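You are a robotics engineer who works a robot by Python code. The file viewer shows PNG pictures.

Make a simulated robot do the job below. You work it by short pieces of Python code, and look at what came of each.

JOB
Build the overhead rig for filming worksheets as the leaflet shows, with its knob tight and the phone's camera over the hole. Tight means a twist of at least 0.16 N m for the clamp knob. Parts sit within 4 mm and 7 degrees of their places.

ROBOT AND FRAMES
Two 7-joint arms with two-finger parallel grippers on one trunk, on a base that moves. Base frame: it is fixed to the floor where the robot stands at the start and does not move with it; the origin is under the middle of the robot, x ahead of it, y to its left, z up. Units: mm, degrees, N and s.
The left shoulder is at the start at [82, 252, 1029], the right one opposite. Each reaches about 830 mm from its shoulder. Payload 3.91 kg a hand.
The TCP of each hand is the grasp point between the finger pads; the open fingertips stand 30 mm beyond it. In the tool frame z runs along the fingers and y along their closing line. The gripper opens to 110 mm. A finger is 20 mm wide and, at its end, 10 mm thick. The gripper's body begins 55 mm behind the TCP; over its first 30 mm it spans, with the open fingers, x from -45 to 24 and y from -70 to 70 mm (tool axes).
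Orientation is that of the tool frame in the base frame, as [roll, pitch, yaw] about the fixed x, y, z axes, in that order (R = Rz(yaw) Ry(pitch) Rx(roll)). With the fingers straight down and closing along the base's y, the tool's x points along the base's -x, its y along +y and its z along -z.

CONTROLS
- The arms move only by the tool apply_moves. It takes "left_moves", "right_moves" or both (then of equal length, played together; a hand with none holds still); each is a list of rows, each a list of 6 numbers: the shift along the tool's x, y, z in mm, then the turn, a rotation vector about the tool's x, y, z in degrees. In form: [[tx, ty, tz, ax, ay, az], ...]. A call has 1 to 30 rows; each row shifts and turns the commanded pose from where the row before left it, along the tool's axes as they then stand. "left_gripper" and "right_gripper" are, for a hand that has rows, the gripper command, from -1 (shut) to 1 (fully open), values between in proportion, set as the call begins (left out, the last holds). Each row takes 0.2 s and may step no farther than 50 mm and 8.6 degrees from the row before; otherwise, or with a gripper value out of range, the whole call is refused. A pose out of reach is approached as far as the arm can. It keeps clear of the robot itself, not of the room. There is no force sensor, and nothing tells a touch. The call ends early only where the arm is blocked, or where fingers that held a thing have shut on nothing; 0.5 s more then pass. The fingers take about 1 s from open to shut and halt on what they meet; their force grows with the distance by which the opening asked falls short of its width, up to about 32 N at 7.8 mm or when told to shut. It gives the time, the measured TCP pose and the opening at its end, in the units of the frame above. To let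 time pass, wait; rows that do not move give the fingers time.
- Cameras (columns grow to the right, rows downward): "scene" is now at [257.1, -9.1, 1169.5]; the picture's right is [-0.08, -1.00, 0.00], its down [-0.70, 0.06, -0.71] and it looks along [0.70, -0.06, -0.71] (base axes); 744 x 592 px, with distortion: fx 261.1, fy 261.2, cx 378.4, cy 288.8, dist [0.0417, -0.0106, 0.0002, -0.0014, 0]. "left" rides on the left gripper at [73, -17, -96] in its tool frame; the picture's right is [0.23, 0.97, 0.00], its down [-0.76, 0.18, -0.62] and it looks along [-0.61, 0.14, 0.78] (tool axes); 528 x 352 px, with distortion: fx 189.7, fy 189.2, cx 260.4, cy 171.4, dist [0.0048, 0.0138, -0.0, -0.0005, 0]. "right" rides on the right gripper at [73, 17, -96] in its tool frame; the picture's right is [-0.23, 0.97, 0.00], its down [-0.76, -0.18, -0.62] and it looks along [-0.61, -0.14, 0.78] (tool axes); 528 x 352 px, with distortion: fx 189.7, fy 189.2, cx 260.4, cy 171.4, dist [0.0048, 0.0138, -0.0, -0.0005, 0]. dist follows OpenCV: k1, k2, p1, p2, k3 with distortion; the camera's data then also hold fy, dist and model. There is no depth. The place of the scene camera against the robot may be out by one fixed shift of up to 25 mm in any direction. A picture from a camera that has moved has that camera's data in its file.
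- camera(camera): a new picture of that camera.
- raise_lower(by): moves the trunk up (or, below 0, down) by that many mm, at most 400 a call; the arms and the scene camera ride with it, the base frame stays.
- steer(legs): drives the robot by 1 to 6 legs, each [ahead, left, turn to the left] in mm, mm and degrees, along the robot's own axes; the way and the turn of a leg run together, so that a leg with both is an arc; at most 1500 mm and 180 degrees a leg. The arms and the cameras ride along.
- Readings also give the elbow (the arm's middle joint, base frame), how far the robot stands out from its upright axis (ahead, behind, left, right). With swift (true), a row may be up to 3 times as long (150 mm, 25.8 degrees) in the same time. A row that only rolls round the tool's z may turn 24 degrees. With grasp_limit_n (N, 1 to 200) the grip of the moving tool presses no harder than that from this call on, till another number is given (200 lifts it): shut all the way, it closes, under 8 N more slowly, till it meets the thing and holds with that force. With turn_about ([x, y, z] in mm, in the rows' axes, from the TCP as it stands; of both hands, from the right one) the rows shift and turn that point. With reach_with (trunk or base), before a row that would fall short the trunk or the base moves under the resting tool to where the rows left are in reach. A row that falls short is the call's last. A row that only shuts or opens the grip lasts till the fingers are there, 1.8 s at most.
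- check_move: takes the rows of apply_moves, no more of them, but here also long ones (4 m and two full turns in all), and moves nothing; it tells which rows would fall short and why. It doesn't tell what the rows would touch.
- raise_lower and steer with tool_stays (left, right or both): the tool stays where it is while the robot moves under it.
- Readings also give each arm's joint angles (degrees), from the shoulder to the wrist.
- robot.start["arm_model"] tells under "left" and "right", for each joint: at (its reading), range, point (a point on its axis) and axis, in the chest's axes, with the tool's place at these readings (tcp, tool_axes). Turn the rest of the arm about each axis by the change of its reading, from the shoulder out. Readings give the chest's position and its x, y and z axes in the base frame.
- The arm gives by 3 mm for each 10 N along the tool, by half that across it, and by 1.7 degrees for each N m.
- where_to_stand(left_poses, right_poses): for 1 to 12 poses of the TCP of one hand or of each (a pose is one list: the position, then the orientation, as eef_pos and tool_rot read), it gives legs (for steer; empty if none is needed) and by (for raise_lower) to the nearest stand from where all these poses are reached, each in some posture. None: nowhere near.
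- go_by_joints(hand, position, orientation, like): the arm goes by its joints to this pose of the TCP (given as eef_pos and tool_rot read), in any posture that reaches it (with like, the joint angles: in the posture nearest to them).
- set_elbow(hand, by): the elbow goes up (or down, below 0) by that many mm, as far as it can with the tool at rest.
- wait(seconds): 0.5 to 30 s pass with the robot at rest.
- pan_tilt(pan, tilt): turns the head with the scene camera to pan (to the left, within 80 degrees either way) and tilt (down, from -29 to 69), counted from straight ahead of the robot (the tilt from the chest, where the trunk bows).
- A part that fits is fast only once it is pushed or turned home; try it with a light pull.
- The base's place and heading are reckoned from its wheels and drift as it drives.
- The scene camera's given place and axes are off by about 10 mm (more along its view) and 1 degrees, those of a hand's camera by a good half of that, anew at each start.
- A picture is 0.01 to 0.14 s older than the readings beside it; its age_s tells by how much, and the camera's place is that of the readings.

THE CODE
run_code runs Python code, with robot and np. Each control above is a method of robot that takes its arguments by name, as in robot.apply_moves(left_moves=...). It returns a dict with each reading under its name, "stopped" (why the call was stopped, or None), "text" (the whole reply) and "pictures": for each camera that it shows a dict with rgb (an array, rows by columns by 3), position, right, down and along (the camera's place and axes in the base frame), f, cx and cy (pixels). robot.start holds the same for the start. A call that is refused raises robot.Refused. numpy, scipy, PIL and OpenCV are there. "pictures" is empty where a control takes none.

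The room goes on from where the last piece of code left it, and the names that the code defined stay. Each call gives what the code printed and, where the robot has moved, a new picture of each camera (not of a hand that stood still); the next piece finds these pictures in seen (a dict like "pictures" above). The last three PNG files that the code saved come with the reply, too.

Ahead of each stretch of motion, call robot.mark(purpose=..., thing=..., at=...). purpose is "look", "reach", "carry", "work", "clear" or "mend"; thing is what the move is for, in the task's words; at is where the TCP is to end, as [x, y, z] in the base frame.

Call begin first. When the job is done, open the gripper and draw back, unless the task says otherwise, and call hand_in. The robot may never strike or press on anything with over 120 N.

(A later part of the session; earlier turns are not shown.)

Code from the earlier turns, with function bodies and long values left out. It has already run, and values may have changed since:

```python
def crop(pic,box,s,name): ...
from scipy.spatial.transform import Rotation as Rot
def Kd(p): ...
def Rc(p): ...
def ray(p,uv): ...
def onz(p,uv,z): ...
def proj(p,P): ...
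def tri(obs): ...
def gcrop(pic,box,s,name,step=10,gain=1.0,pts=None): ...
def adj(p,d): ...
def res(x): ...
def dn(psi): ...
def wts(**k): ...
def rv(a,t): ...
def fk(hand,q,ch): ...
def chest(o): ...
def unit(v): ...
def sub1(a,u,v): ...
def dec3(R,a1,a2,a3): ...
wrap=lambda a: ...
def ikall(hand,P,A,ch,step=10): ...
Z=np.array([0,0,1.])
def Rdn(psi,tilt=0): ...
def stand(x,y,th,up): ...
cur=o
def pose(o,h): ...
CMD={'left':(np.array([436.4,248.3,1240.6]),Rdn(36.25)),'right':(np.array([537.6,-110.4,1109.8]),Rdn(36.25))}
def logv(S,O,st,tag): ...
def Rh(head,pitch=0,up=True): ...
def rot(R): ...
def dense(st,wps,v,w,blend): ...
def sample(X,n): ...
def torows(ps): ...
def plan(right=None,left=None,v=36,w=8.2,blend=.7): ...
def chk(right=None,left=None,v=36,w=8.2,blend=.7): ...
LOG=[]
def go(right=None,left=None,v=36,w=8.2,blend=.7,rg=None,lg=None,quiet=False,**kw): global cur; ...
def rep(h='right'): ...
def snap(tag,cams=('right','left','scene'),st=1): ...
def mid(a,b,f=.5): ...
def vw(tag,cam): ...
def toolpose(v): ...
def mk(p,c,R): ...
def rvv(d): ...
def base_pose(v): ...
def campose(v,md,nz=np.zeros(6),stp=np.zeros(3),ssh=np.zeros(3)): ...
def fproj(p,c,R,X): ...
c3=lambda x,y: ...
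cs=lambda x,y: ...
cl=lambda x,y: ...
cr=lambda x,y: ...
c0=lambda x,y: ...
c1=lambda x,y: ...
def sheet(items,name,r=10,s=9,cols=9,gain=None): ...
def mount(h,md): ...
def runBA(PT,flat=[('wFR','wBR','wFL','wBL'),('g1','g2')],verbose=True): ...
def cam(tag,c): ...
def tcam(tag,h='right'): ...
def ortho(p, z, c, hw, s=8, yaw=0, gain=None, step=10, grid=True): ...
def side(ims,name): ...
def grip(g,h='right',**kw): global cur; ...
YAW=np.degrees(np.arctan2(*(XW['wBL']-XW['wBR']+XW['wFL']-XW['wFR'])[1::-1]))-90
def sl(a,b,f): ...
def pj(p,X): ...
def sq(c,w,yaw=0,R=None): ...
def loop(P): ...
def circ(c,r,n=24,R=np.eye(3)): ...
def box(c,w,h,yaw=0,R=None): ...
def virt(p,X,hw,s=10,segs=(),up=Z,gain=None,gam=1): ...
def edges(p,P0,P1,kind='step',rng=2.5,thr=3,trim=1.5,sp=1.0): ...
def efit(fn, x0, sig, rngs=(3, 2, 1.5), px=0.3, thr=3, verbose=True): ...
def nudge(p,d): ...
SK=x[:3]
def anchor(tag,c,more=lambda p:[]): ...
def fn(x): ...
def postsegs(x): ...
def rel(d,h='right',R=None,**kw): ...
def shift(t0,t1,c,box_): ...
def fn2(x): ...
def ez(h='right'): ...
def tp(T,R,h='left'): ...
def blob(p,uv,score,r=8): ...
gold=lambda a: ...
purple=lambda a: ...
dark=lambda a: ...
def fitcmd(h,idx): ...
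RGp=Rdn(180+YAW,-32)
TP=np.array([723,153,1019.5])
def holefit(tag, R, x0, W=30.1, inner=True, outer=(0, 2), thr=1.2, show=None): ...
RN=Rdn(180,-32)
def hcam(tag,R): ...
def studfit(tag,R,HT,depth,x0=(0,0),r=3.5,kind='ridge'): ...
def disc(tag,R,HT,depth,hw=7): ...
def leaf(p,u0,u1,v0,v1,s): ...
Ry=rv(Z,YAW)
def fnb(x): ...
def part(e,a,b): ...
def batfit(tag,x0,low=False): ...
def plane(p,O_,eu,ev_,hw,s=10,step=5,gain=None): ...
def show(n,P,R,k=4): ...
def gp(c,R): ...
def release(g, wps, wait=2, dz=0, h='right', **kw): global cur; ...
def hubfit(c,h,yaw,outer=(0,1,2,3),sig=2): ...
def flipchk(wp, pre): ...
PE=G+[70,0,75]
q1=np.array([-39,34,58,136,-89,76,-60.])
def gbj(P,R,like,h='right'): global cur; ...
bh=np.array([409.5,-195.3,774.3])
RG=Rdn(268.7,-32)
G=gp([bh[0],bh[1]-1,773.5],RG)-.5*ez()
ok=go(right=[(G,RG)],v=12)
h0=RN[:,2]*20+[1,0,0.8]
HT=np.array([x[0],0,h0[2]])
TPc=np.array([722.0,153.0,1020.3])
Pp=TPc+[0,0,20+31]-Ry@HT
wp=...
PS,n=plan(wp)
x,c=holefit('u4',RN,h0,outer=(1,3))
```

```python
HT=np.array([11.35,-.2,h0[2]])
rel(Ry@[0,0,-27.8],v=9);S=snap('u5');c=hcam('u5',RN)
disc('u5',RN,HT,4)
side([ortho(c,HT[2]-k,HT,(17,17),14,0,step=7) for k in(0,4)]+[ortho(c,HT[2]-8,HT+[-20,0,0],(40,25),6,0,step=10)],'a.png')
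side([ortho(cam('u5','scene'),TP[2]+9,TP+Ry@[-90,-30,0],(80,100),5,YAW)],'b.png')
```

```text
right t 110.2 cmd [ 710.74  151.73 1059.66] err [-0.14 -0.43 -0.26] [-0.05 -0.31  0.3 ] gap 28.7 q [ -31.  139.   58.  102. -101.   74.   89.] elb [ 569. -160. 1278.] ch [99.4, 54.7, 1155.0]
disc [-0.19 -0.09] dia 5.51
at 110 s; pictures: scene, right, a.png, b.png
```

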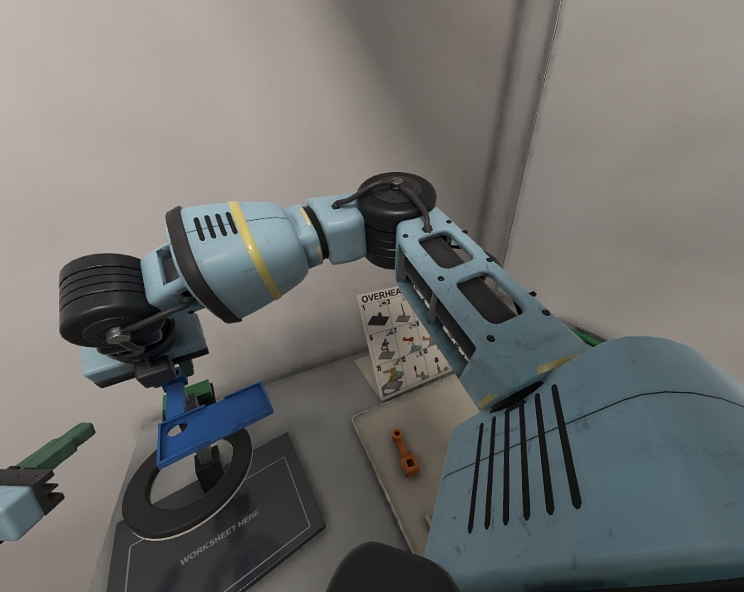

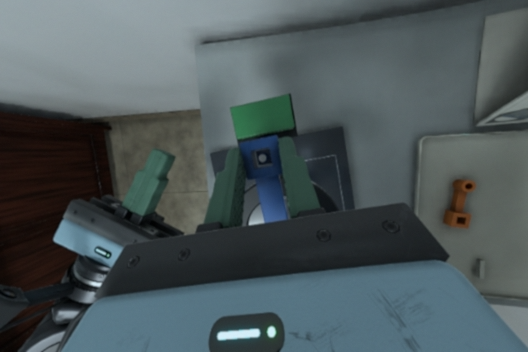

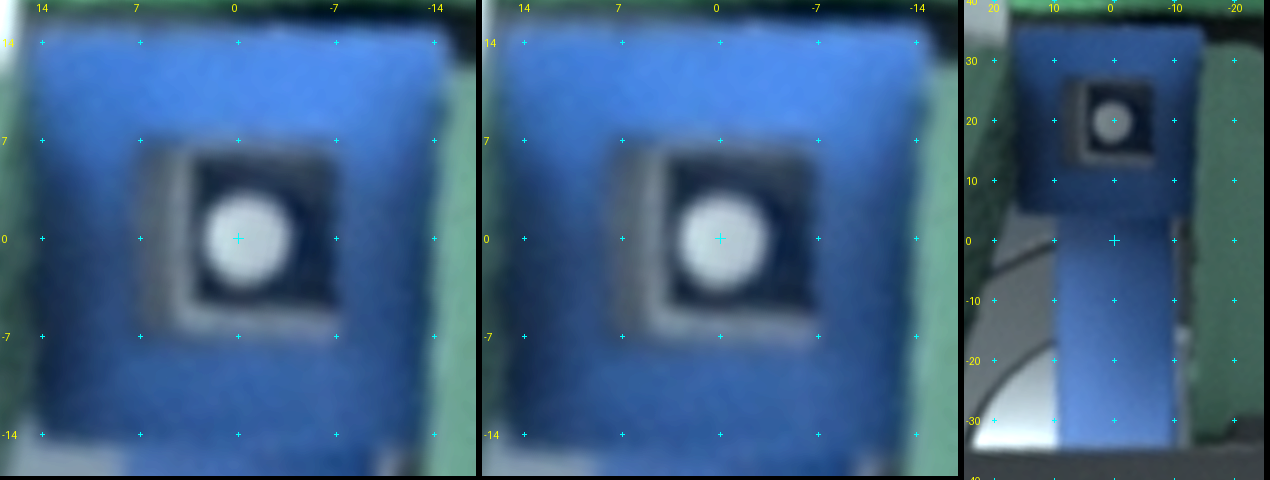

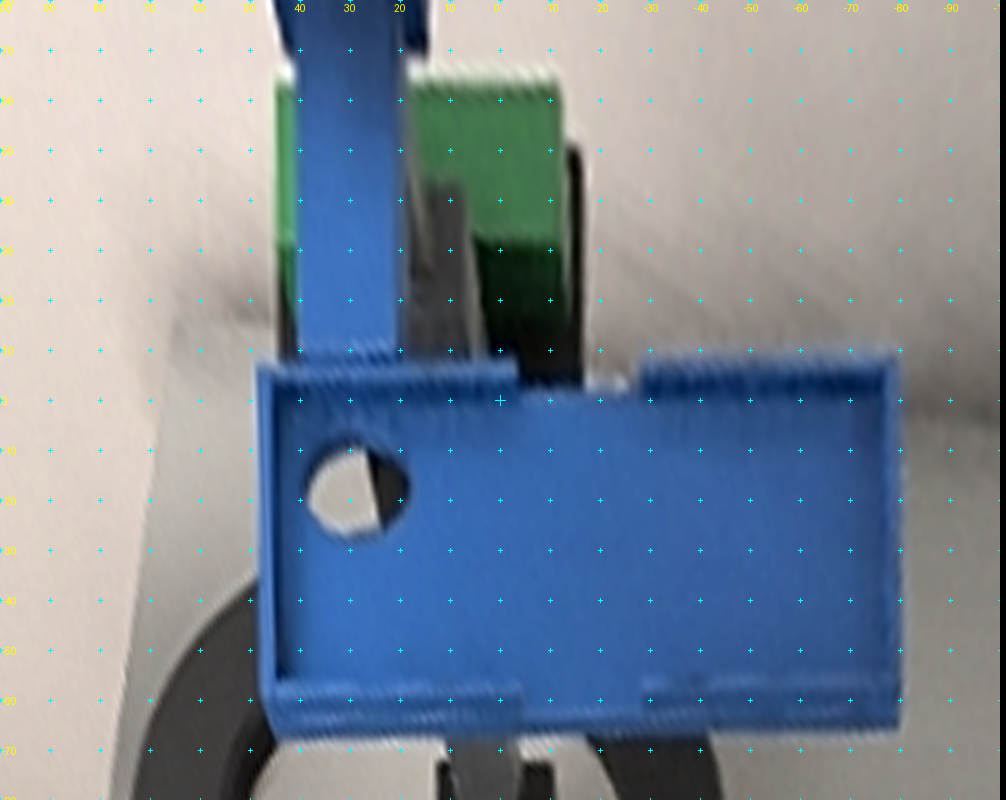

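```python
robot.mark(purpose='work',thing='phone arm',at=[711,152,1016])
ok=rel([0,0,-8],v=2.7);print(ez());snap('u6');disc('u6',RN,HT,-4)
if ok and ez()[2]<2: ok=rel([0,0,-30],v=12);print(ez())
if ok and ez()[2]<2: ok=rel([0,0,-7],v=3);print(ez())
S=snap('u7')
side([virt(cam('u7',k),SK+[-20,0,150],(80,60),6,[box(SK+[-1,0,146],30,20,YAW)]) for k in('left',)],'a.png')
c=cam('u5','right')
side([ortho(cam(*t),774,(585,-206),(60,35),6,-8,gain=1.6,step=10) for t in[('u3','right'),('u7','right'),('u7','scene')]],'c.png')
```

```text
right t 111.1 cmd [ 710.74  151.73 1051.66] err [-0.44 -0.13  0.14] [ 0.03 -0.3   0.16] gap 28.7 q [ -32.  139.   57.  102. -102.   73.   90.] elb [ 568. -159. 1276.] ch [99.4, 54.7, 1154.9]
[-0.2  -0.   -0.14]
disc [ 0.01 -0.35] dia 5.96
right t 112.2 cmd [ 710.74  151.73 1021.66] err [-0.24 -1.33 -0.06] [-0.05 -0.31  0.2 ] gap 28.7 q [ -34.  139.   55.  103. -105.   71.   93.] elb [ 577. -156. 1266.] ch [99.4, 54.8, 1155.0]
[ 0.01 -1.26 -0.38]
right t 113.3 cmd [ 710.74  151.73 1014.66] err [0.16 0.07 2.24] [ 0.14 -0.49  0.21] gap 28.7 q [ -35.  139.   55.  103. -105.   70.   94.] elb [ 574. -151. 1266.] ch [98.8, 54.5, 1155.0]
[ 0.37 -0.09  1.96]
at 113 s; pictures: scene, right, a.png, c.png
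```

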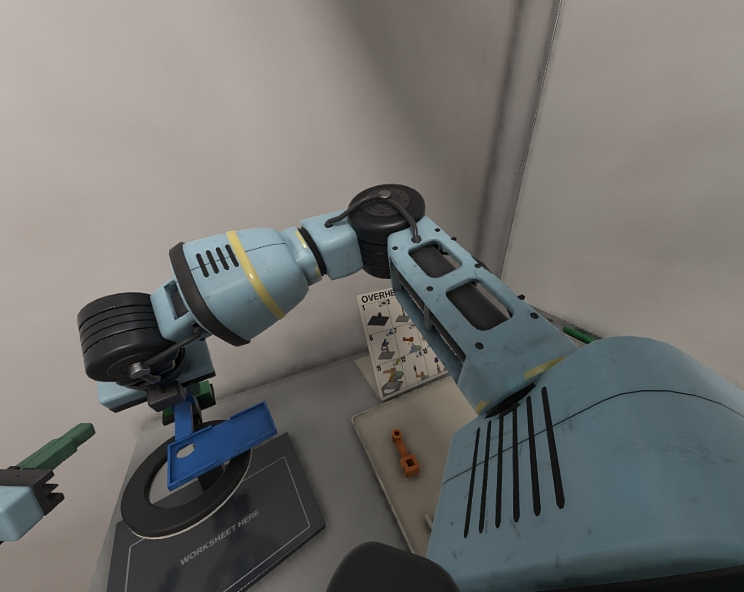

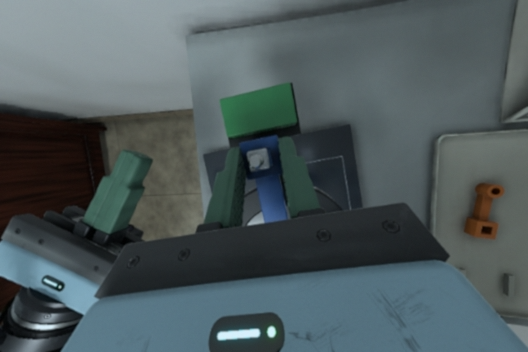

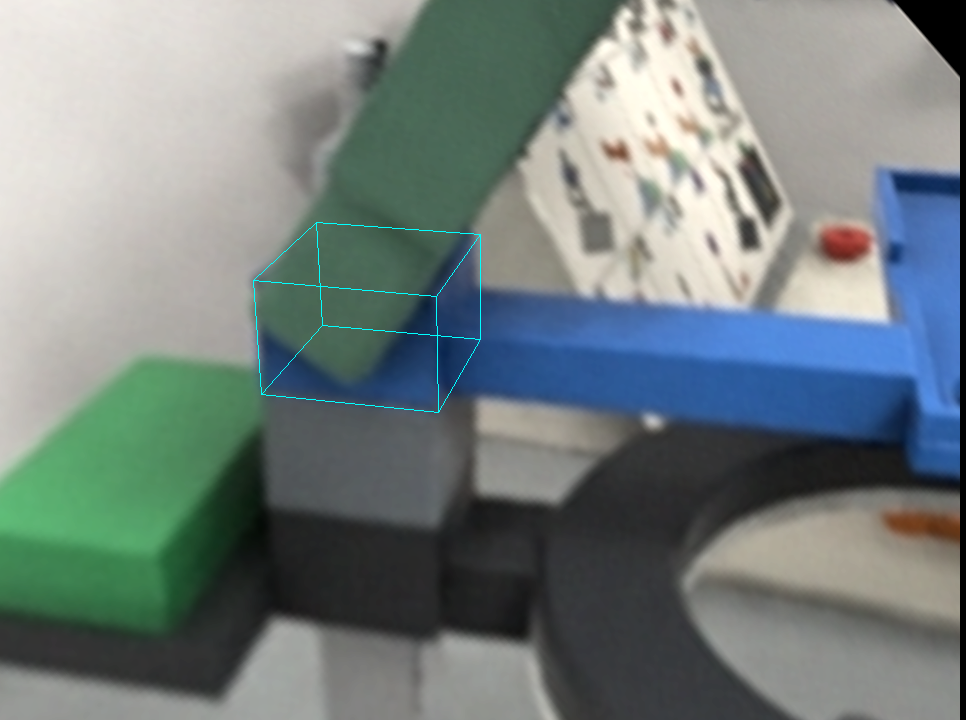

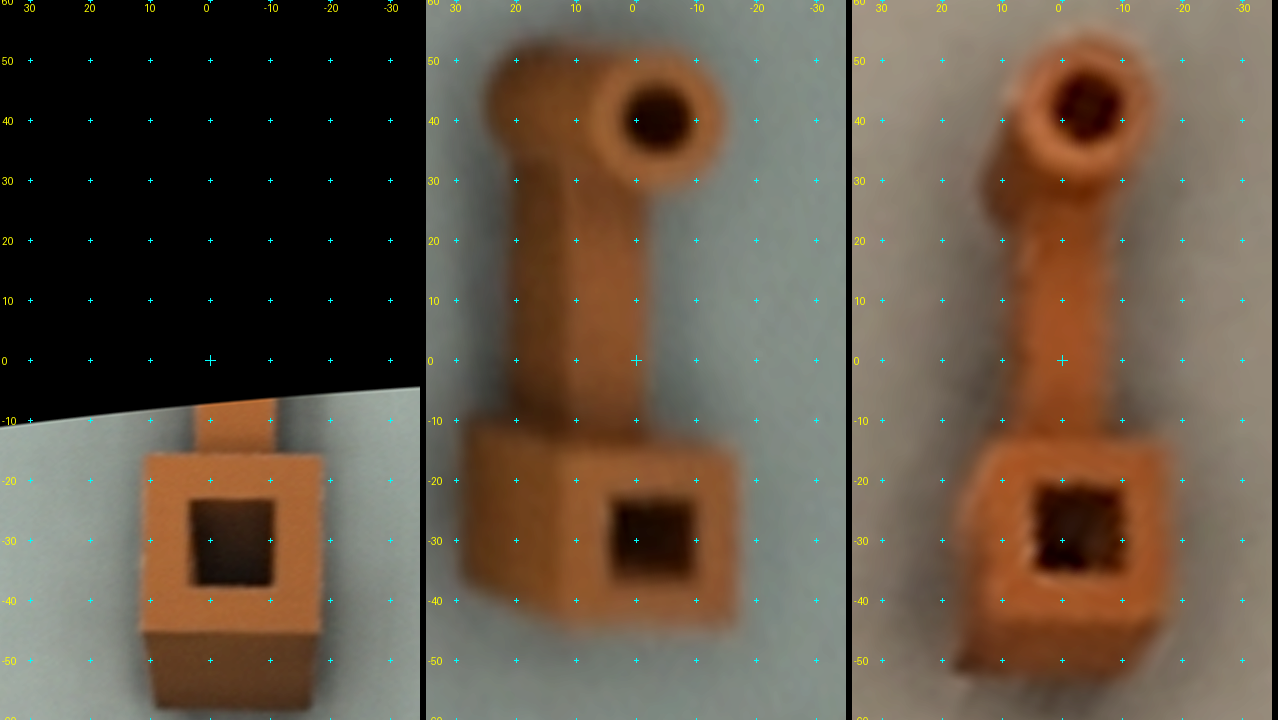

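```python
P,A=CMD['right'];oh=np.array([554.6,-205.1,774.2])
RG=Rdn(171.6,-32);G=gp([oh[0],oh[1],770.5],RG);RO=Rdn(270+YAW,-32)
wp=[(P+Ry@[-25,0,55],A),([700,0,1040],Rdn(182,-28)),(G+[100,20,110],Rdn(174,-30)),(G+[35,-5,50],RG),(G+[0,0,25],RG)]
Ro=rv(Z,90+YAW);Pp=TPc+[0,0,51]-Ro@[10.6,0,-13.3]
wp2=[(G+[2,0,22],RG),(G+[90,10,90],RG),([720,-30,1060],Rdn(240,-32)),(Pp+[0,-50,12],RO),(Pp,RO)]
chk(right=wp+[(G,RG)]);chk(right=wp+[(G,RG)]+wp2+[(Pp-[0,0,55],RO)])
```

```text
19 right hand would fall short: row 19 (row 19: joint 5 at its end (1 is at the shoulder); short by 11.0 mm and 0.0 degrees; another posture of the arm reaches the last pose; with reach_with the robot looks for a place from which the rows are in reach)
30 every row is in reach
at 113 s; pictures: scene
```

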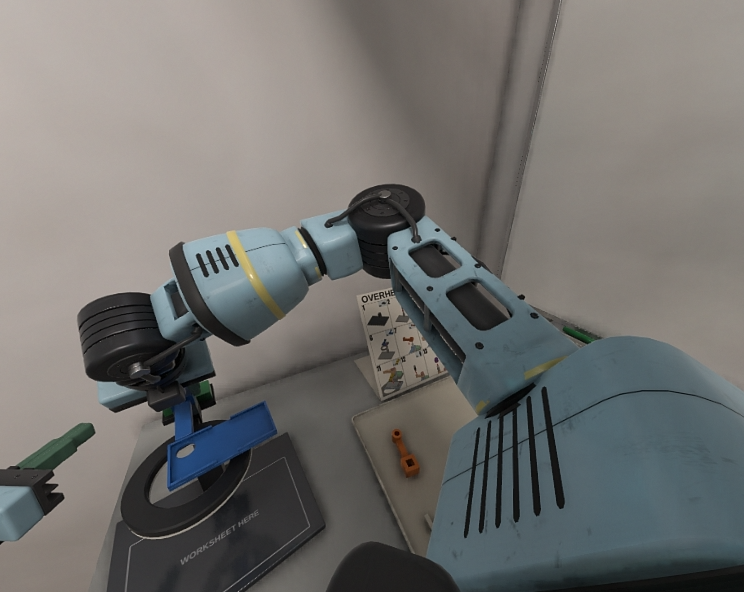

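```python
for tl in(-26,-22):
    RG=Rdn(171.6,tl);G=gp([oh[0],oh[1],770.5],RG);RO=Rdn(270+YAW,tl)
    wp=[(P+Ry@[-25,0,55],A),([700,0,1040],Rdn(182,-28)),(G+[100,20,110],Rdn(174,tl)),(G+[35,-5,50],RG),(G+[0,0,25],RG)]
    RN2=Rdn(180,tl);h0=RN2[:,2]*20+[0,0,3.7];Pp=TPc+[0,0,51]-Ro@h0
    wp2=[(G+[2,0,22],RG),(G+[90,10,90],RG),([720,-30,1060],Rdn(240,tl)),(Pp+[0,-50,12],RO),(Pp,RO)]
    chk(right=wp+[(G,RG)]);chk(right=wp+[(G,RG)]+wp2+[(Pp-[0,0,55],RO)])
    print([(np.round(t[1]),np.round(t[2])) for t in ikall('right',G,RG,chest(cur),15) if t[1][5]>0 and t[2][1]<-380])
```

```text
18 every row is in reach
30 every row is in reach
[(array([ -22.,   36.,   27.,  139., -158.,   82.,   57.]), array([ 243., -407.,  949.])), (array([ -58.,   72.,   38.,  139., -158.,   65.,   99.]), array([ 384., -447., 1113.])), (array([ -40.,   60.,   28.,  139., -157.,   70.,   84.]), array([ 332., -453., 1059.])), (array([ -30.,   48.,   26.,  139., -157.,   76.,   71.]), array([ 284., -439., 1003.])), (array([ 122.,  108., -142.,  139., -158.,   65.,   99.]), array([ 384., -447., 1113.])), (array([  75.,  100., -103.,  139., -162.,   60.,  114.]), array([ 436., -423., 1162.]))]
18 every row is in reach
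30 every row is in reach
[(array([ -20.,   37.,   28.,  138., -153.,   85.,   56.]), array([ 254., -406.,  947.])), (array([  72.,  101.,  -98.,  138., -154.,   57.,  110.]), array([ 436., -423., 1168.])), (array([ -60.,   72.,   42.,  138., -151.,   64.,   95.]), array([ 387., -447., 1117.])), (array([ 120.,  108., -138.,  138., -151.,   64.,   95.]), array([ 387., -447., 1117.])), (array([ -40.,   61.,   30.,  138., -150.,   71.,   82.]), array([ 338., -452., 1061.])), (array([ -28.,   49.,   27.,  138., -150.,   78.,   69.]), array([ 292., -438., 1003.])), (array([  14.,  106.,  -48.,  138., -160.,   51.,  126.]), array([ 482., -381., 1210.]))]
at 113 s; pictures: scene
```

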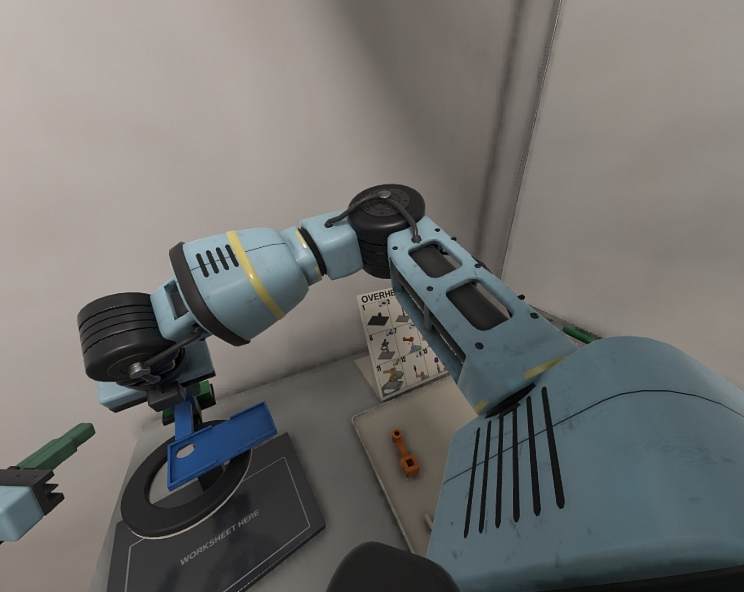

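```python
tl=-25;RG=Rdn(171.6,tl);G=gp([oh[0],oh[1],770.5],RG);RO=Rdn(270+YAW,tl);RN2=Rdn(180,tl)
wp=[(P+Ry@[-28,0,70],A),([690,10,1060],Rdn(182,-28)),(G+[100,20,110],Rdn(174,tl)),(G+[35,-5,50],RG),(G+[0,0,25],RG)]
robot.mark(purpose='clear',thing='phone arm',at=[float(v) for v in wp[0][0]])
ok=release(46,wp[:1],dz=2,v=25);snap('u8')
robot.mark(purpose='reach',thing='mic arm',at=[float(v) for v in G])
if ok: go(right=wp[1:])
S=snap('o0');c=cam('o0','right');x=hubfit(c,oh,-8.4)
side([ortho(c,oh[2],oh,(50,40),6,-8.4,gain=2),virt(cam('o0','left'),SK+[-20,0,150],(80,60),5,[box(SK+[-1,0,146],30,20,YAW)])],'a.png')
```

```text
right t 115.1 cmd [ 682.92  148.59 1084.66] err [-0.32  1.01  0.24] [0.25 0.03 0.01] gap 46.0 q [-28. 138.  59. 106. -98.  78.  92.] elb [ 563. -166. 1291.] ch [99.5, 54.7, 1155.1]
right t 119.0 cmd [ 546.24 -203.87  813.63] err [-1.74 -1.23 -0.23] [ 0.09 -0.01  0.24] gap 46.0 q [ -37.   55.   33.  142. -151.   75.   76.] elb [ 308. -452. 1044.] ch [98.6, 55.2, 1156.4]
fit [ 553.52 -205.57   13.31   30.22   -8.29] sd [0.05 0.04 0.14 0.07 0.24] rms 0.38 [0, (1, -1.1), (12, 0.1), (12, 0.0), (31, -0.0), (31, -0.1), (32, -0.1), (32, 0.0)]
at 119 s; pictures: scene, right, a.png
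```

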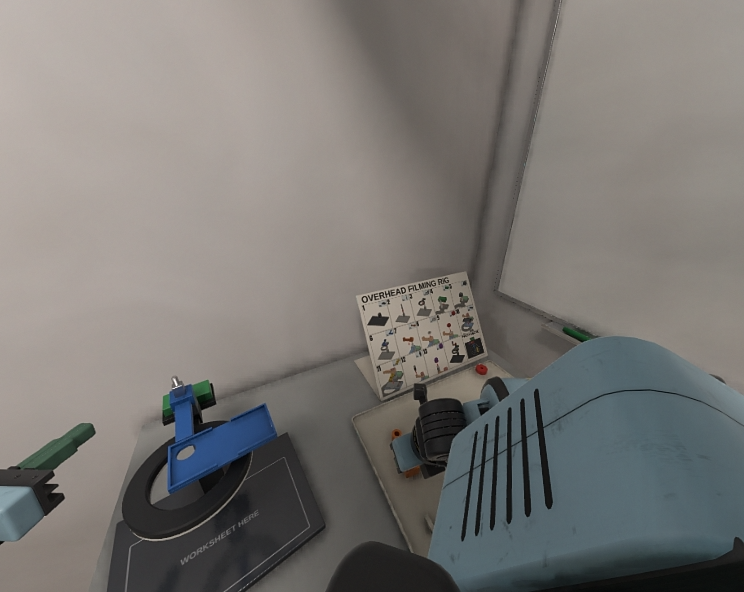

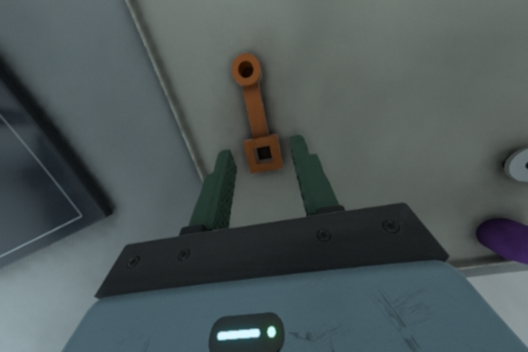

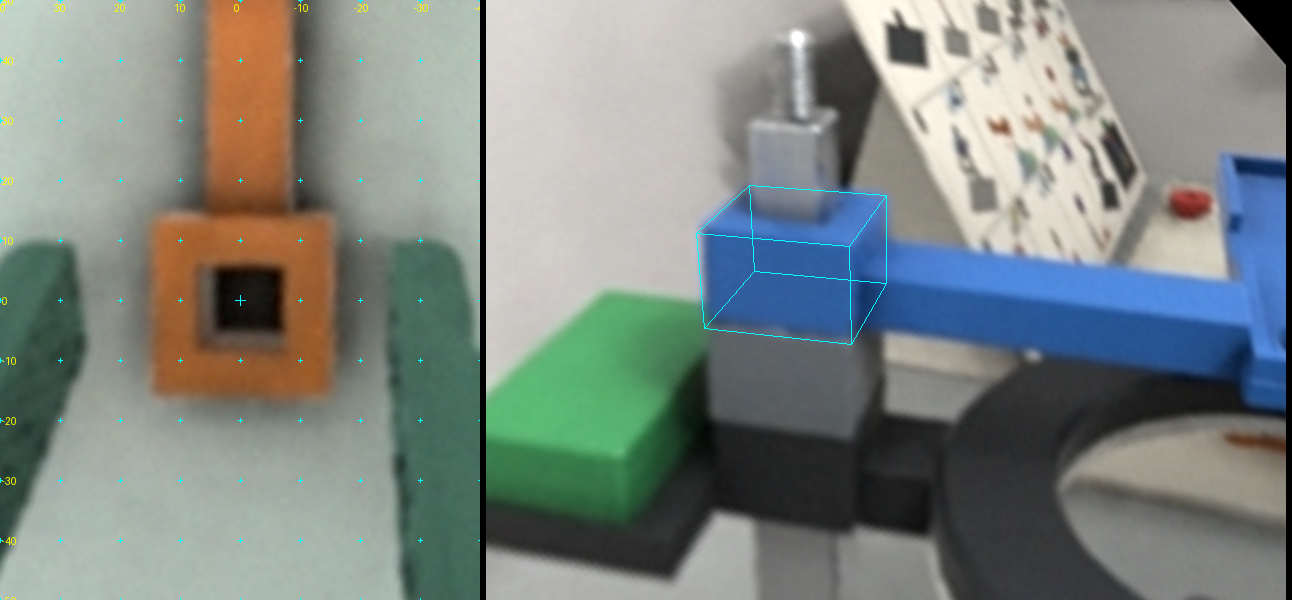

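```python
oh=np.array([553.7,-205.4,774.2]);RG=Rdn(171.7,tl);G=gp([oh[0],oh[1],771],RG)-.6*ez()
ok=go(right=[(G,RG)],v=12);snap('o1');x=hubfit(cam('o1','right'),oh,-8.3)
assert ok and np.abs(x[:2]-oh[:2]).max()<3
grip(0);snap('o2')
h0=RN2[:,2]*20+[0,0,3.2];x,c=holefit('o2',RN2,h0,outer=(1,3));HT=np.array([x[0],-.1,h0[2]])
TPc=np.array([721.6,152.8,1020.3])
Pp=TPc+[0,0,20+30]-Ro@HT
robot.mark(purpose='carry',thing='mic arm',at=[float(v) for v in Pp])
go(right=[(G+[2,0,22],RG),(G+[90,10,90],RG),([720,-40,1065],Rdn(240,tl)),(Pp+[0,-60,14],RO),(Pp,RO)]);S=snap('o3')
x,c=holefit('o3',RN2,h0,outer=(1,3))
side([ortho(c,HT[2]-k,HT,(20,20),14,0,step=7) for k in(0,31)],'a.png')
side([virt(cam('o3',k),TP+[0,0,20],(60,50),6,[box(SK+[-1,0,100],13.2,86,YAW),box(TP+[-1,0,30],30,20,YAW)]) for k in('left','scene')],'b.png')
```

```text
right t 120.1 cmd [ 546.18 -203.74  789.41] err [-1.08 -0.16 -0.51] [0.  0.  0.1] gap 46.0 q [ -36.   55.   27.  139. -155.   72.   78.] elb [ 314. -450. 1039.] ch [98.7, 55.3, 1156.2]
fit [ 553.89 -204.74   14.46   30.39   -8.73] sd [0.04 0.04 0.15 0.05 0.21] rms 0.52 [(16, -0.9), (16, -0.8), (17, 0.5), (17, 0.5), (37, 0.1), (37, 0.2), (38, -0.3), (38, -0.2)]
right t 120.6 cmd [ 546.18 -203.74  789.41] err [-1.58 -0.06 -0.51] [0.  0.  0.1] gap 29.5 q [ -36.   55.   27.  139. -155.   72.   78.] elb [ 316. -449. 1042.] ch [98.7, 55.2, 1156.2]
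fit [ 9.35  0.08 14.22 30.26 -0.24] sd [0.04 0.05 0.08 0.08 0.29] rms 0.49 [(16, -0.1), (16, -0.2), (16, -0.0), (16, 0.4), (35, 0.1), (38, -0.3)]
right t 125.1 cmd [ 722.55  143.5  1085.23] err [ 0.95  0.8  -3.33] [-0.01  0.09 -0.  ] gap 29.4 q [-35. 131.  63.  82. -57.  68. -35.] elb [ 572. -200. 1251.] ch [98.7, 55.1, 1156.3]
fit [ 9.08  0.12 14.7  30.23 -0.41] sd [0.03 0.05 0.07 0.08 0.25] rms 0.4 [(13, -0.1), (17, -0.1), (15, 0.0), (17, 0.0), (36, 0.0), (38, -0.0)]
at 125 s; pictures: scene, right, a.png, b.png
```

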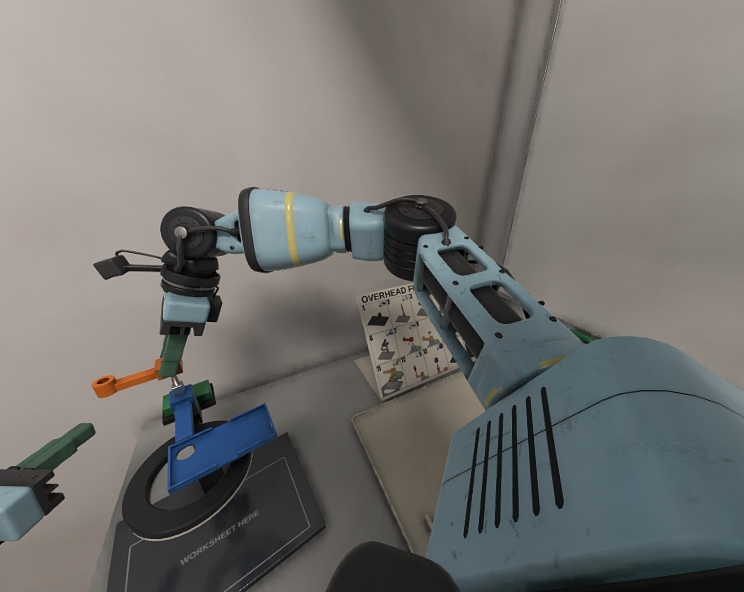

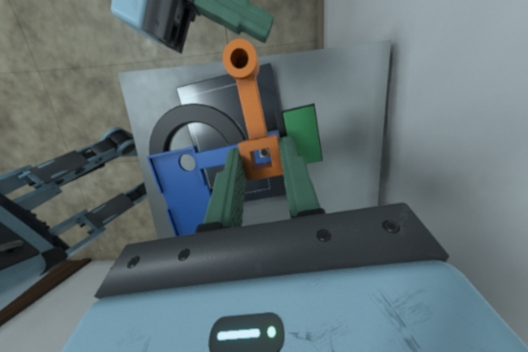

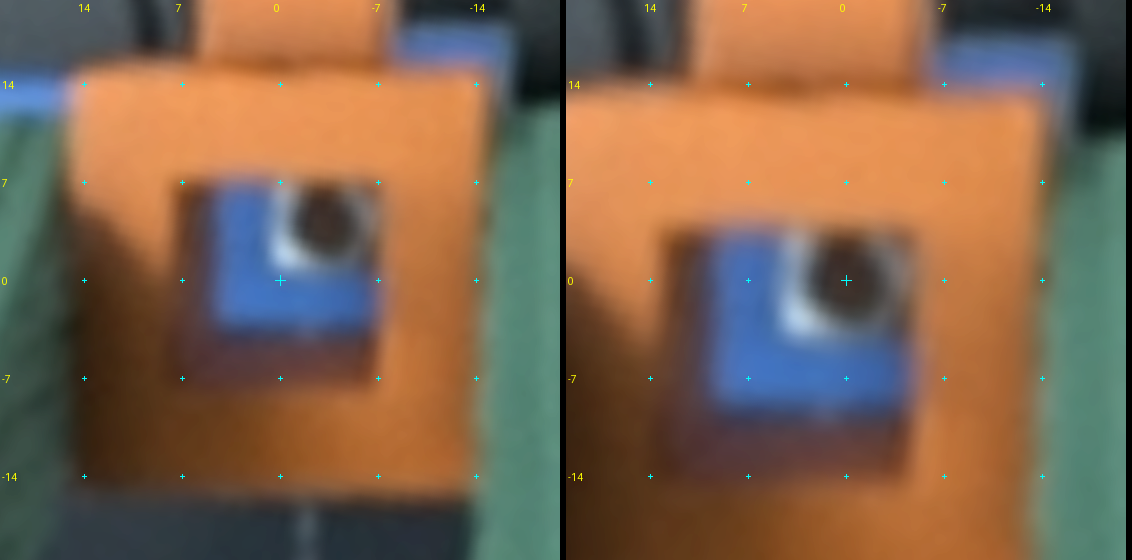

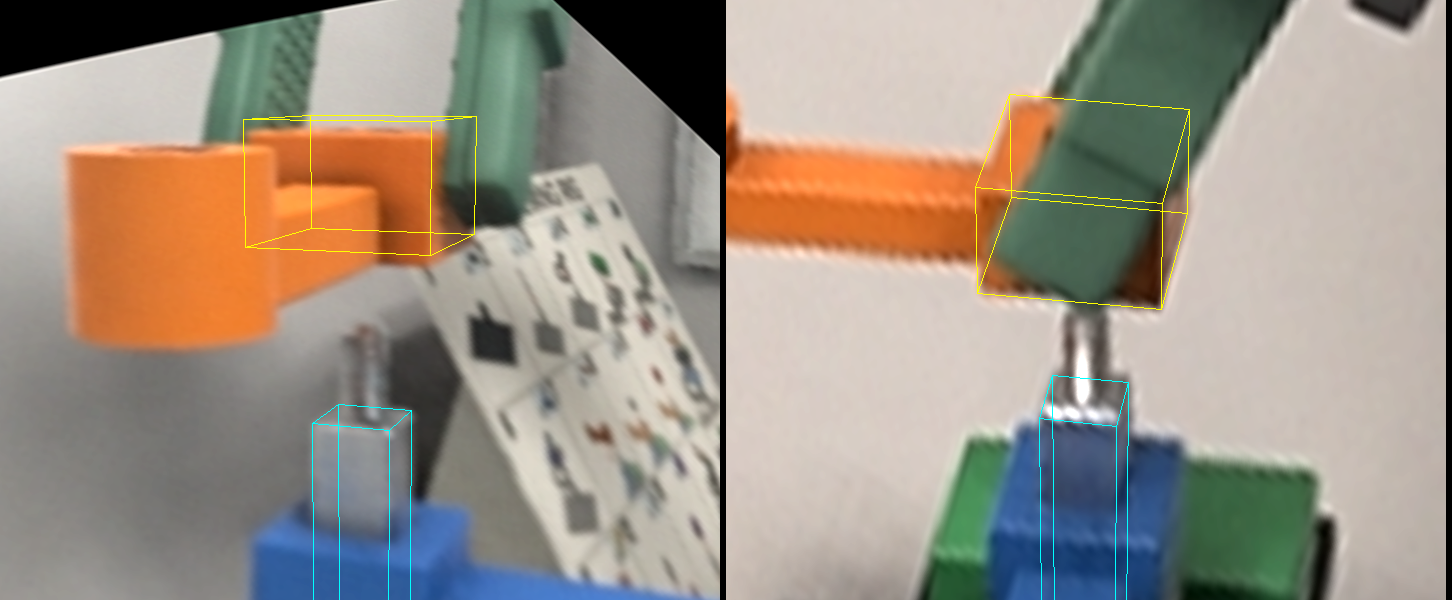

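```python
HT=np.array([9.1,.1,h0[2]])
rel(Ro@[.4,-.5,-26],v=9);S=snap('o4');c=hcam('o4',RN2)
disc('o4',RN2,HT,4,hw=5)
side([ortho(c,HT[2]-k,HT,(17,17),14,0,step=7) for k in(0,4,22)],'a.png')
```

```text
right t 126.1 cmd [ 723.    143.95 1059.23] err [-0.3   0.85 -0.93] [-0.01  0.09 -0.  ] gap 29.4 q [-37. 130.  62.  84. -58.  65. -35.] elb [ 575. -200. 1244.] ch [98.8, 55.2, 1156.3]
disc [ 0.5  -0.27] dia 5.57
at 126 s; pictures: scene, right, a.png
```

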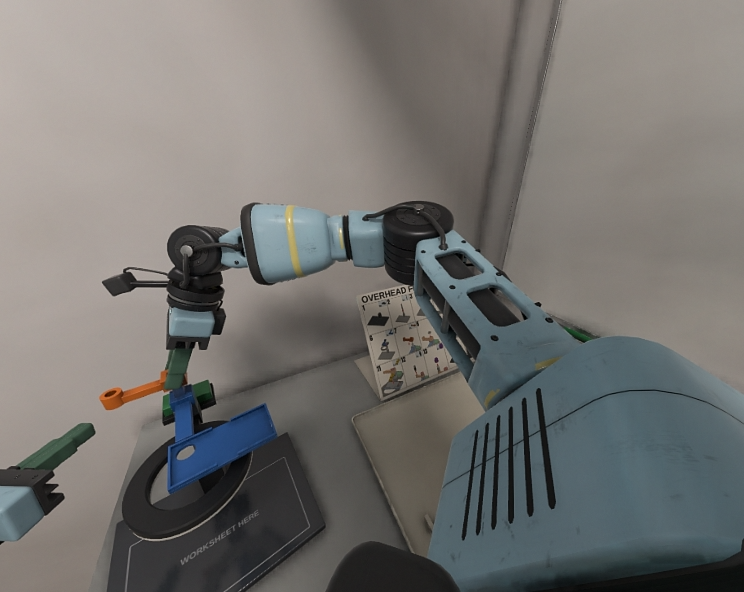

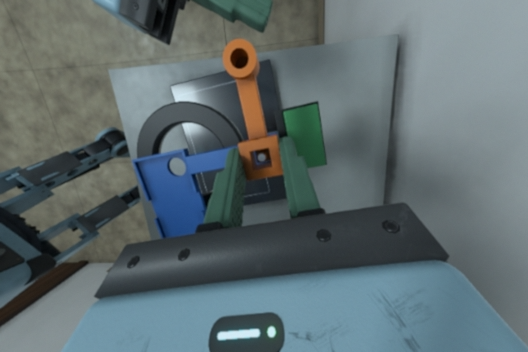

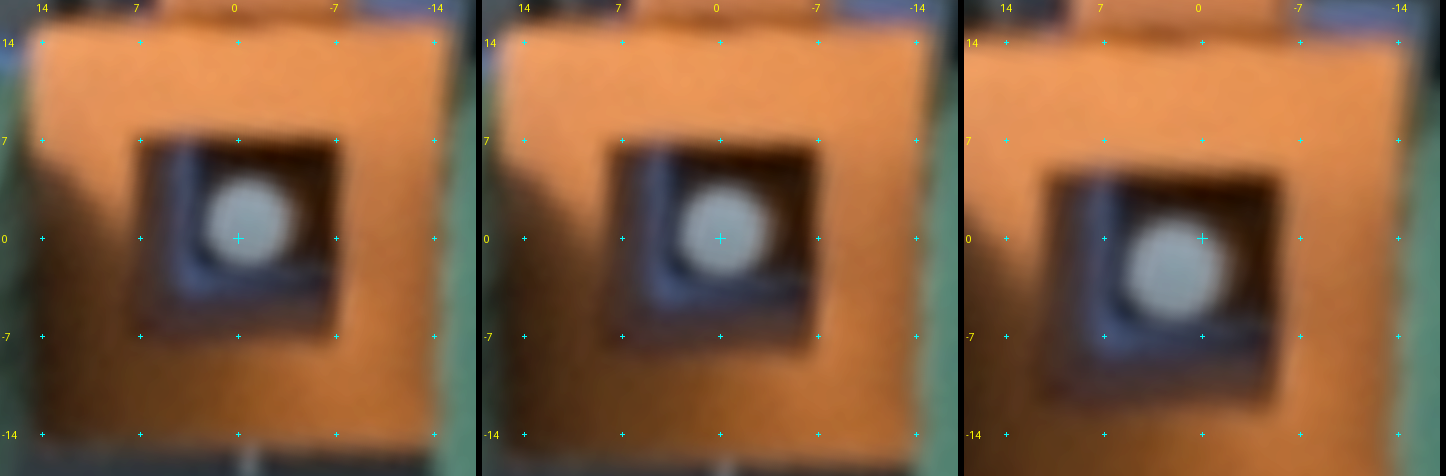

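```python
P,A=CMD['right'];dd=Ro@[.5,-.35,0]
robot.mark(purpose='work',thing='mic arm',at=[723,144,1035])
ok=go(right=[(P+dd+[0,0,-.8],A),(P+dd+[0,0,-8],A)],v=2.7,blend=0);print(ez());snap('o5');disc('o5',RN2,HT,-4,hw=5)
if ok and ez()[2]<2: ok=rel([0,0,-18],v=6);print(ez())
S=snap('o6')
side([virt(cam('o6',k),TP+[0,0,-10],(60,50),6,[box(TP+[-1,0,-20],30,20,YAW)]) for k in('left','scene')],'b.png')
side([ortho(cam(*t),z,(471,-401),(25,25),7,0,gain=1.6,step=10) for t,z in[(('r1','right'),764.7),(('r3','right'),764.7),(('r0','right'),764.7),(('o1','right'),764.7)]],'c.png')
side([virt(cam(*t),[471,-401,762],(30,25),6) for t in[('r0','right'),('o1','right'),('s0','scene'),('p1','right')]],'d.png')
```

```text
right t 127.5 cmd [ 723.29  144.49 1051.23] err [-0.09 -0.69 -0.83] [ 0.1   0.01 -0.04] gap 29.4 q [-37. 130.  61.  84. -58.  64. -35.] elb [ 577. -202. 1241.] ch [98.6, 55.2, 1156.3]
[ 0.03 -0.33 -0.79]
disc [ 0.48 -0.3 ] dia 5.96
right t 128.5 cmd [ 723.29  144.49 1033.23] err [-0.29 -0.19  2.27] [ 0.24 -0.34 -0.11] gap 29.4 q [-38. 130.  60.  84. -59.  62. -36.] elb [ 580. -201. 1238.] ch [98.1, 55.0, 1156.4]
[-0.21 -0.11  2.05]
at 128 s; pictures: scene, right, b.png, c.png, d.png
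```

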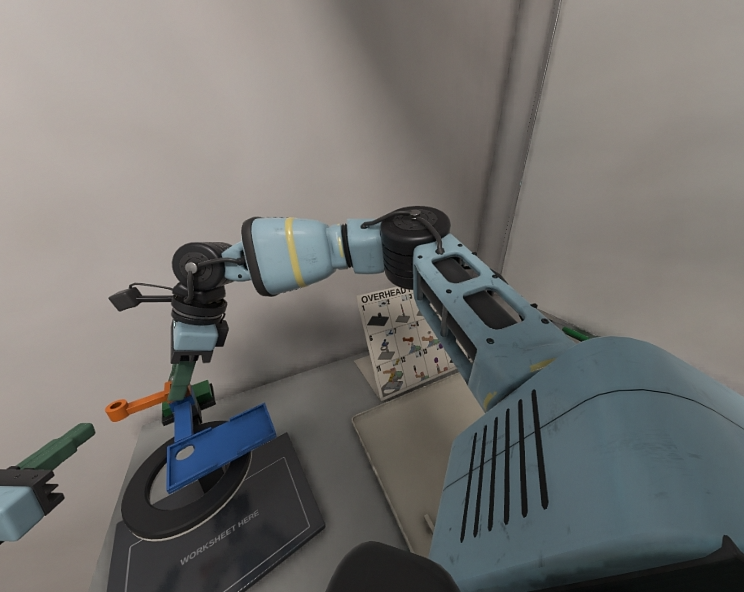

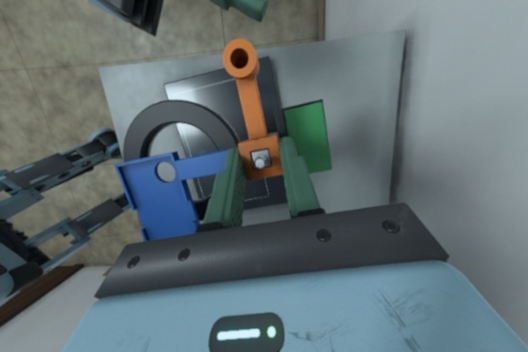

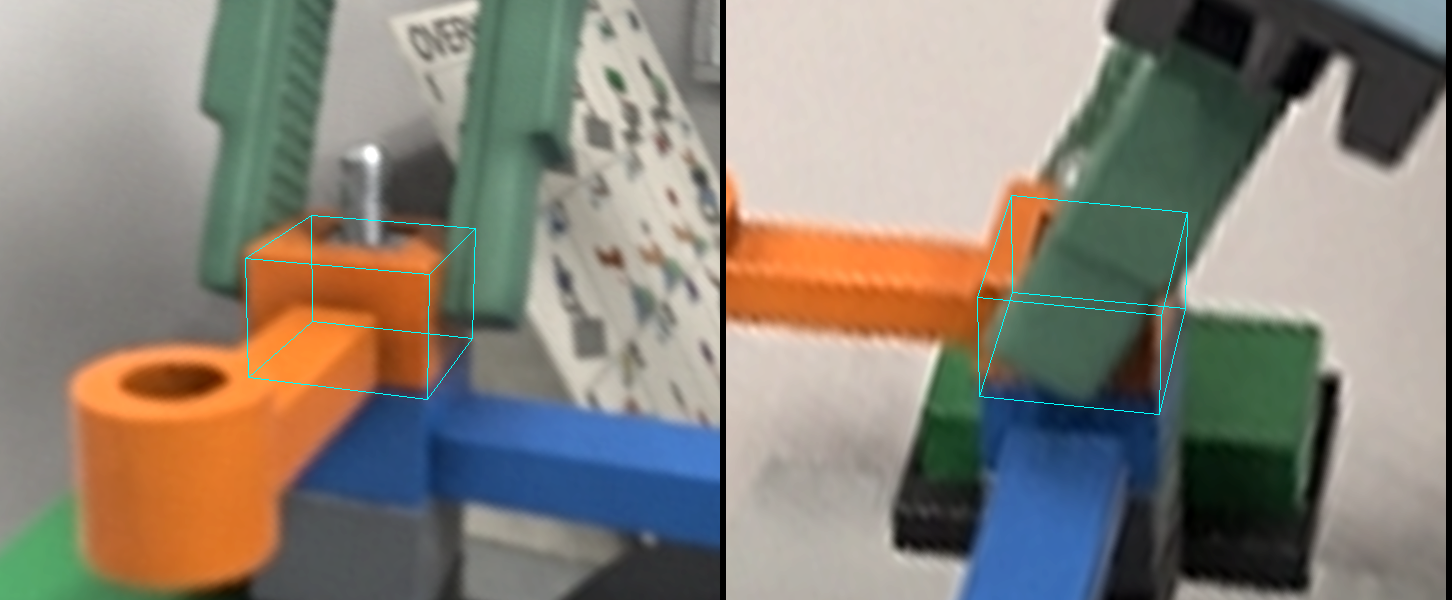

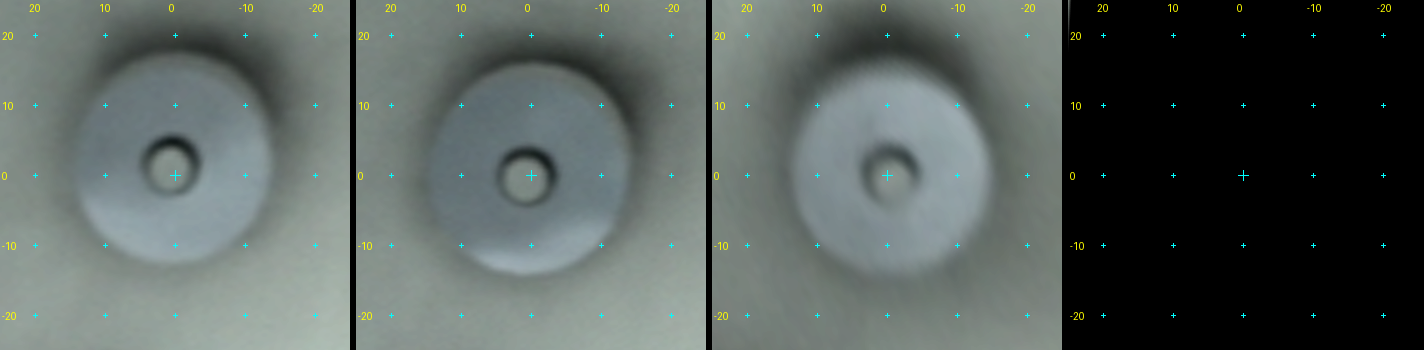

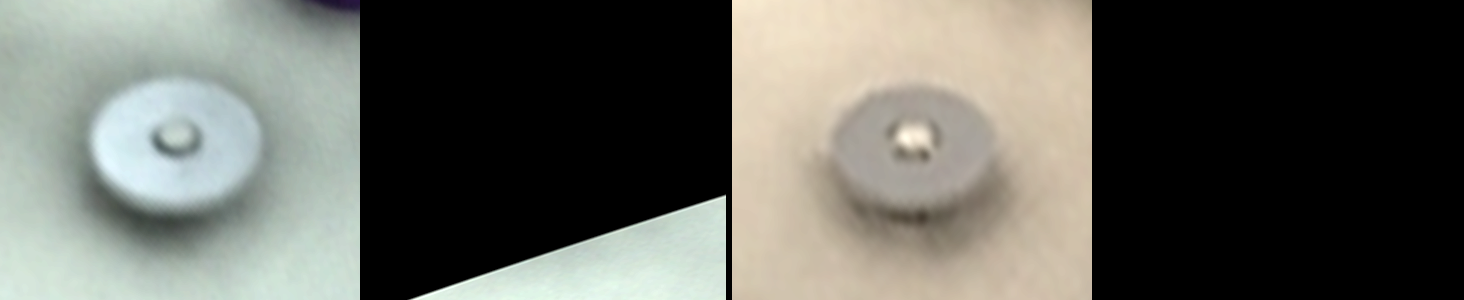

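```python
P,A=CMD['right'];wh=np.array([474,-403,764.7])
tl=-28;RN2=Rdn(180,tl);RG=Rdn(305,tl)
# lowest corner of the pad: 3.5 mm under the washer, 5 mm behind its axis
cor=RN2@[-10,0,30];WT=cor+[5.5,0,3.5+3.5];print(cor,WT,RN2.T@WT)
G=wh-rv(Z,125)@WT
wp=[(P+Ro@[-15,0,50],A),([720,0,1075],Rdn(280,-26)),([600,-300,980],Rdn(298,tl)),(G+[10,0,80],RG),(G+[0,0,28],RG)]
chk(right=wp+[(G,RG)])
robot.mark(purpose='clear',thing='mic arm',at=[float(v) for v in wp[0][0]])
ok=release(42,wp[:1],dz=2.5,v=25);snap('o7')
robot.mark(purpose='reach',thing='washer',at=[float(v) for v in G])
if ok: go(right=wp[1:])
S=snap('w0');c=cam('w0','right')
def cfit(c,h,r,sig=2.5,rngs=(4,2.5,1.5),idx=None,kind='step'): return efit(lambda x:[(c,*e,kind) for i,e in enumerate(loop(circ([x[0],x[1],h[2]],x[2],32))) if idx is None or i in idx],[h[0],h[1],r],[sig,sig,.6],rngs=rngs)
x=cfit(c,wh,14.1)
side([ortho(c,wh[2],wh,(30,30),8,125,gain=2),virt(cam('w0','left'),SK+[-10,0,170],(70,60),5)],'a.png')
```

```text
[  5.25  -0.   -31.18] [ 10.75  -0.   -24.18] [-1.86 -0.   26.4 ]
24 every row is in reach
right t 129.7 cmd [ 724.98  129.58 1083.23] err [-0.68 -1.48  0.07] [-0.2  -0.02 -0.14] gap 42.5 q [-34. 128.  63.  84. -58.  69. -35.] elb [ 569. -215. 1251.] ch [98.6, 55.3, 1156.6]
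right t 134.4 cmd [ 480.17 -411.81  816.88] err [-2.07 -1.69 -0.88] [0.11 0.19 0.15] gap 42.5 q [ -44.   41.   62.   97.  -84.   95. -126.] elb [ 227. -457. 1053.] ch [98.7, 55.3, 1156.0]
fit [ 474.06 -403.27   17.71] sd [0.16 0.14 0.1 ] rms 0.7
at 134 s; pictures: scene, right, a.png
```

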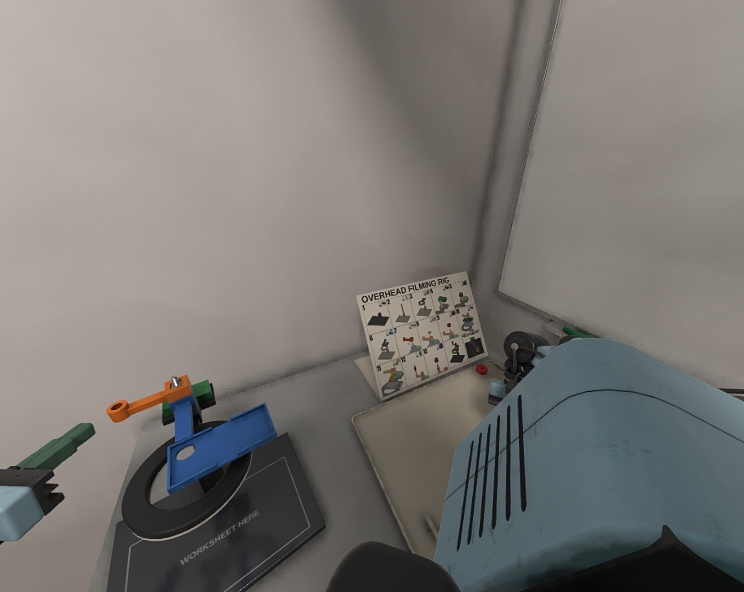

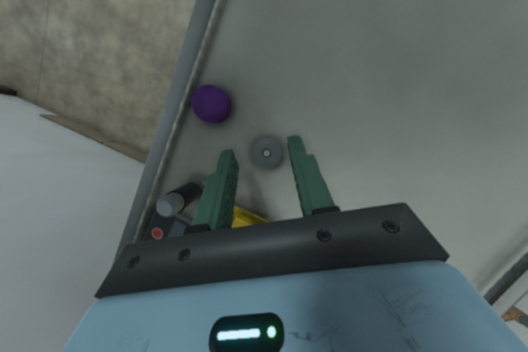

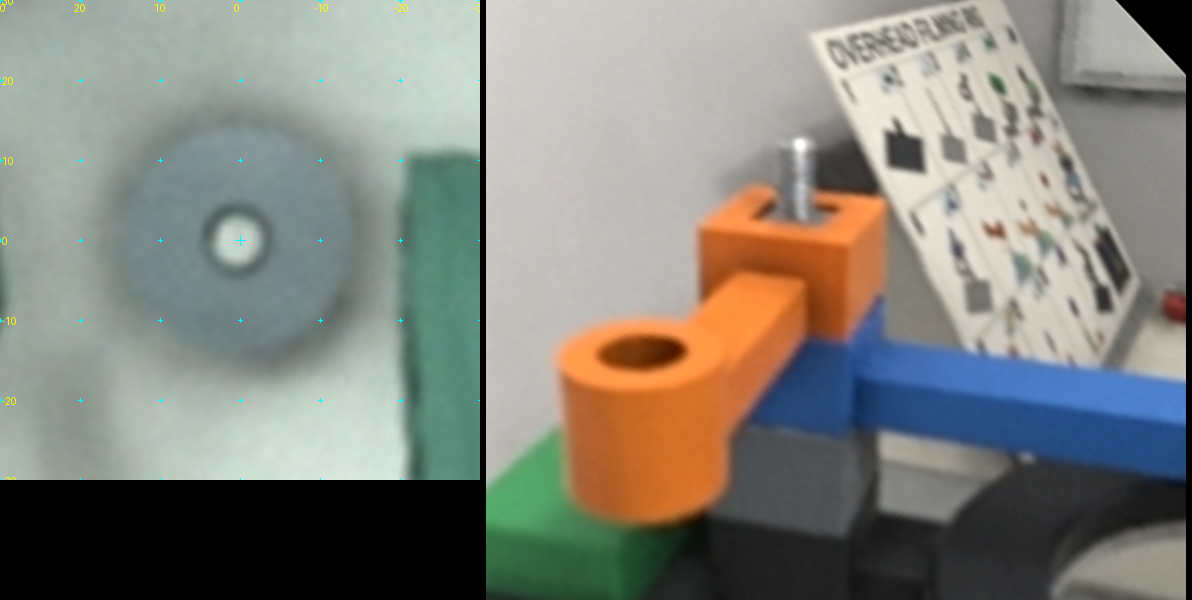

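```python
G=np.array([473.8,-403.1,764.7])-rv(Z,125)@WT-.7*ez()
ok=go(right=[(G,RG)],v=12);snap('w1');x=cfit(cam('w1','right'),wh,3.1,rngs=(2.5,2,1.5))
assert ok and np.abs(x[:2]-wh[:2]).max()<3
grip(0);snap('w2')
robot.mark(purpose='carry',thing='washer',at=[723,142,1075])
go(right=[(G+[0,0,25],RG)],v=12);S=snap('w3')
side([ortho(hcam(t,RN2),WT[2],WT,(25,25),10,0,gain=2,step=5) for t in('w1','w2','w3')],'a.png')
```

```text
right t 135.4 cmd [ 481.12 -411.26  789.62] err [ 0.08 -0.94 -2.22] [0.11 0.19 0.15] gap 42.5 q [ -42.   42.   58.   94.  -86.   92. -128.] elb [ 238. -455. 1041.] ch [98.7, 55.3, 1156.0]
fit [ 474.32 -402.57    2.89] sd [0.06 0.06 0.04] rms 0.08 
right t 136.2 cmd [ 481.12 -411.26  789.62] err [ 0.18 -0.84 -2.12] [0.11 0.19 0.15] gap 26.5 q [ -42.   42.   58.   94.  -86.   92. -128.] elb [ 238. -455. 1041.] ch [98.7, 55.3, 1156.0]
right t 137.3 cmd [ 481.12 -411.26  814.62] err [ 0.08 -0.34 -0.22] [0.11 0.19 0.15] gap 26.5 q [ -44.   42.   62.   97.  -84.   95. -126.] elb [ 234. -460. 1053.] ch [98.7, 55.3, 1156.0]
at 137 s; pictures: scene, right, a.png
```

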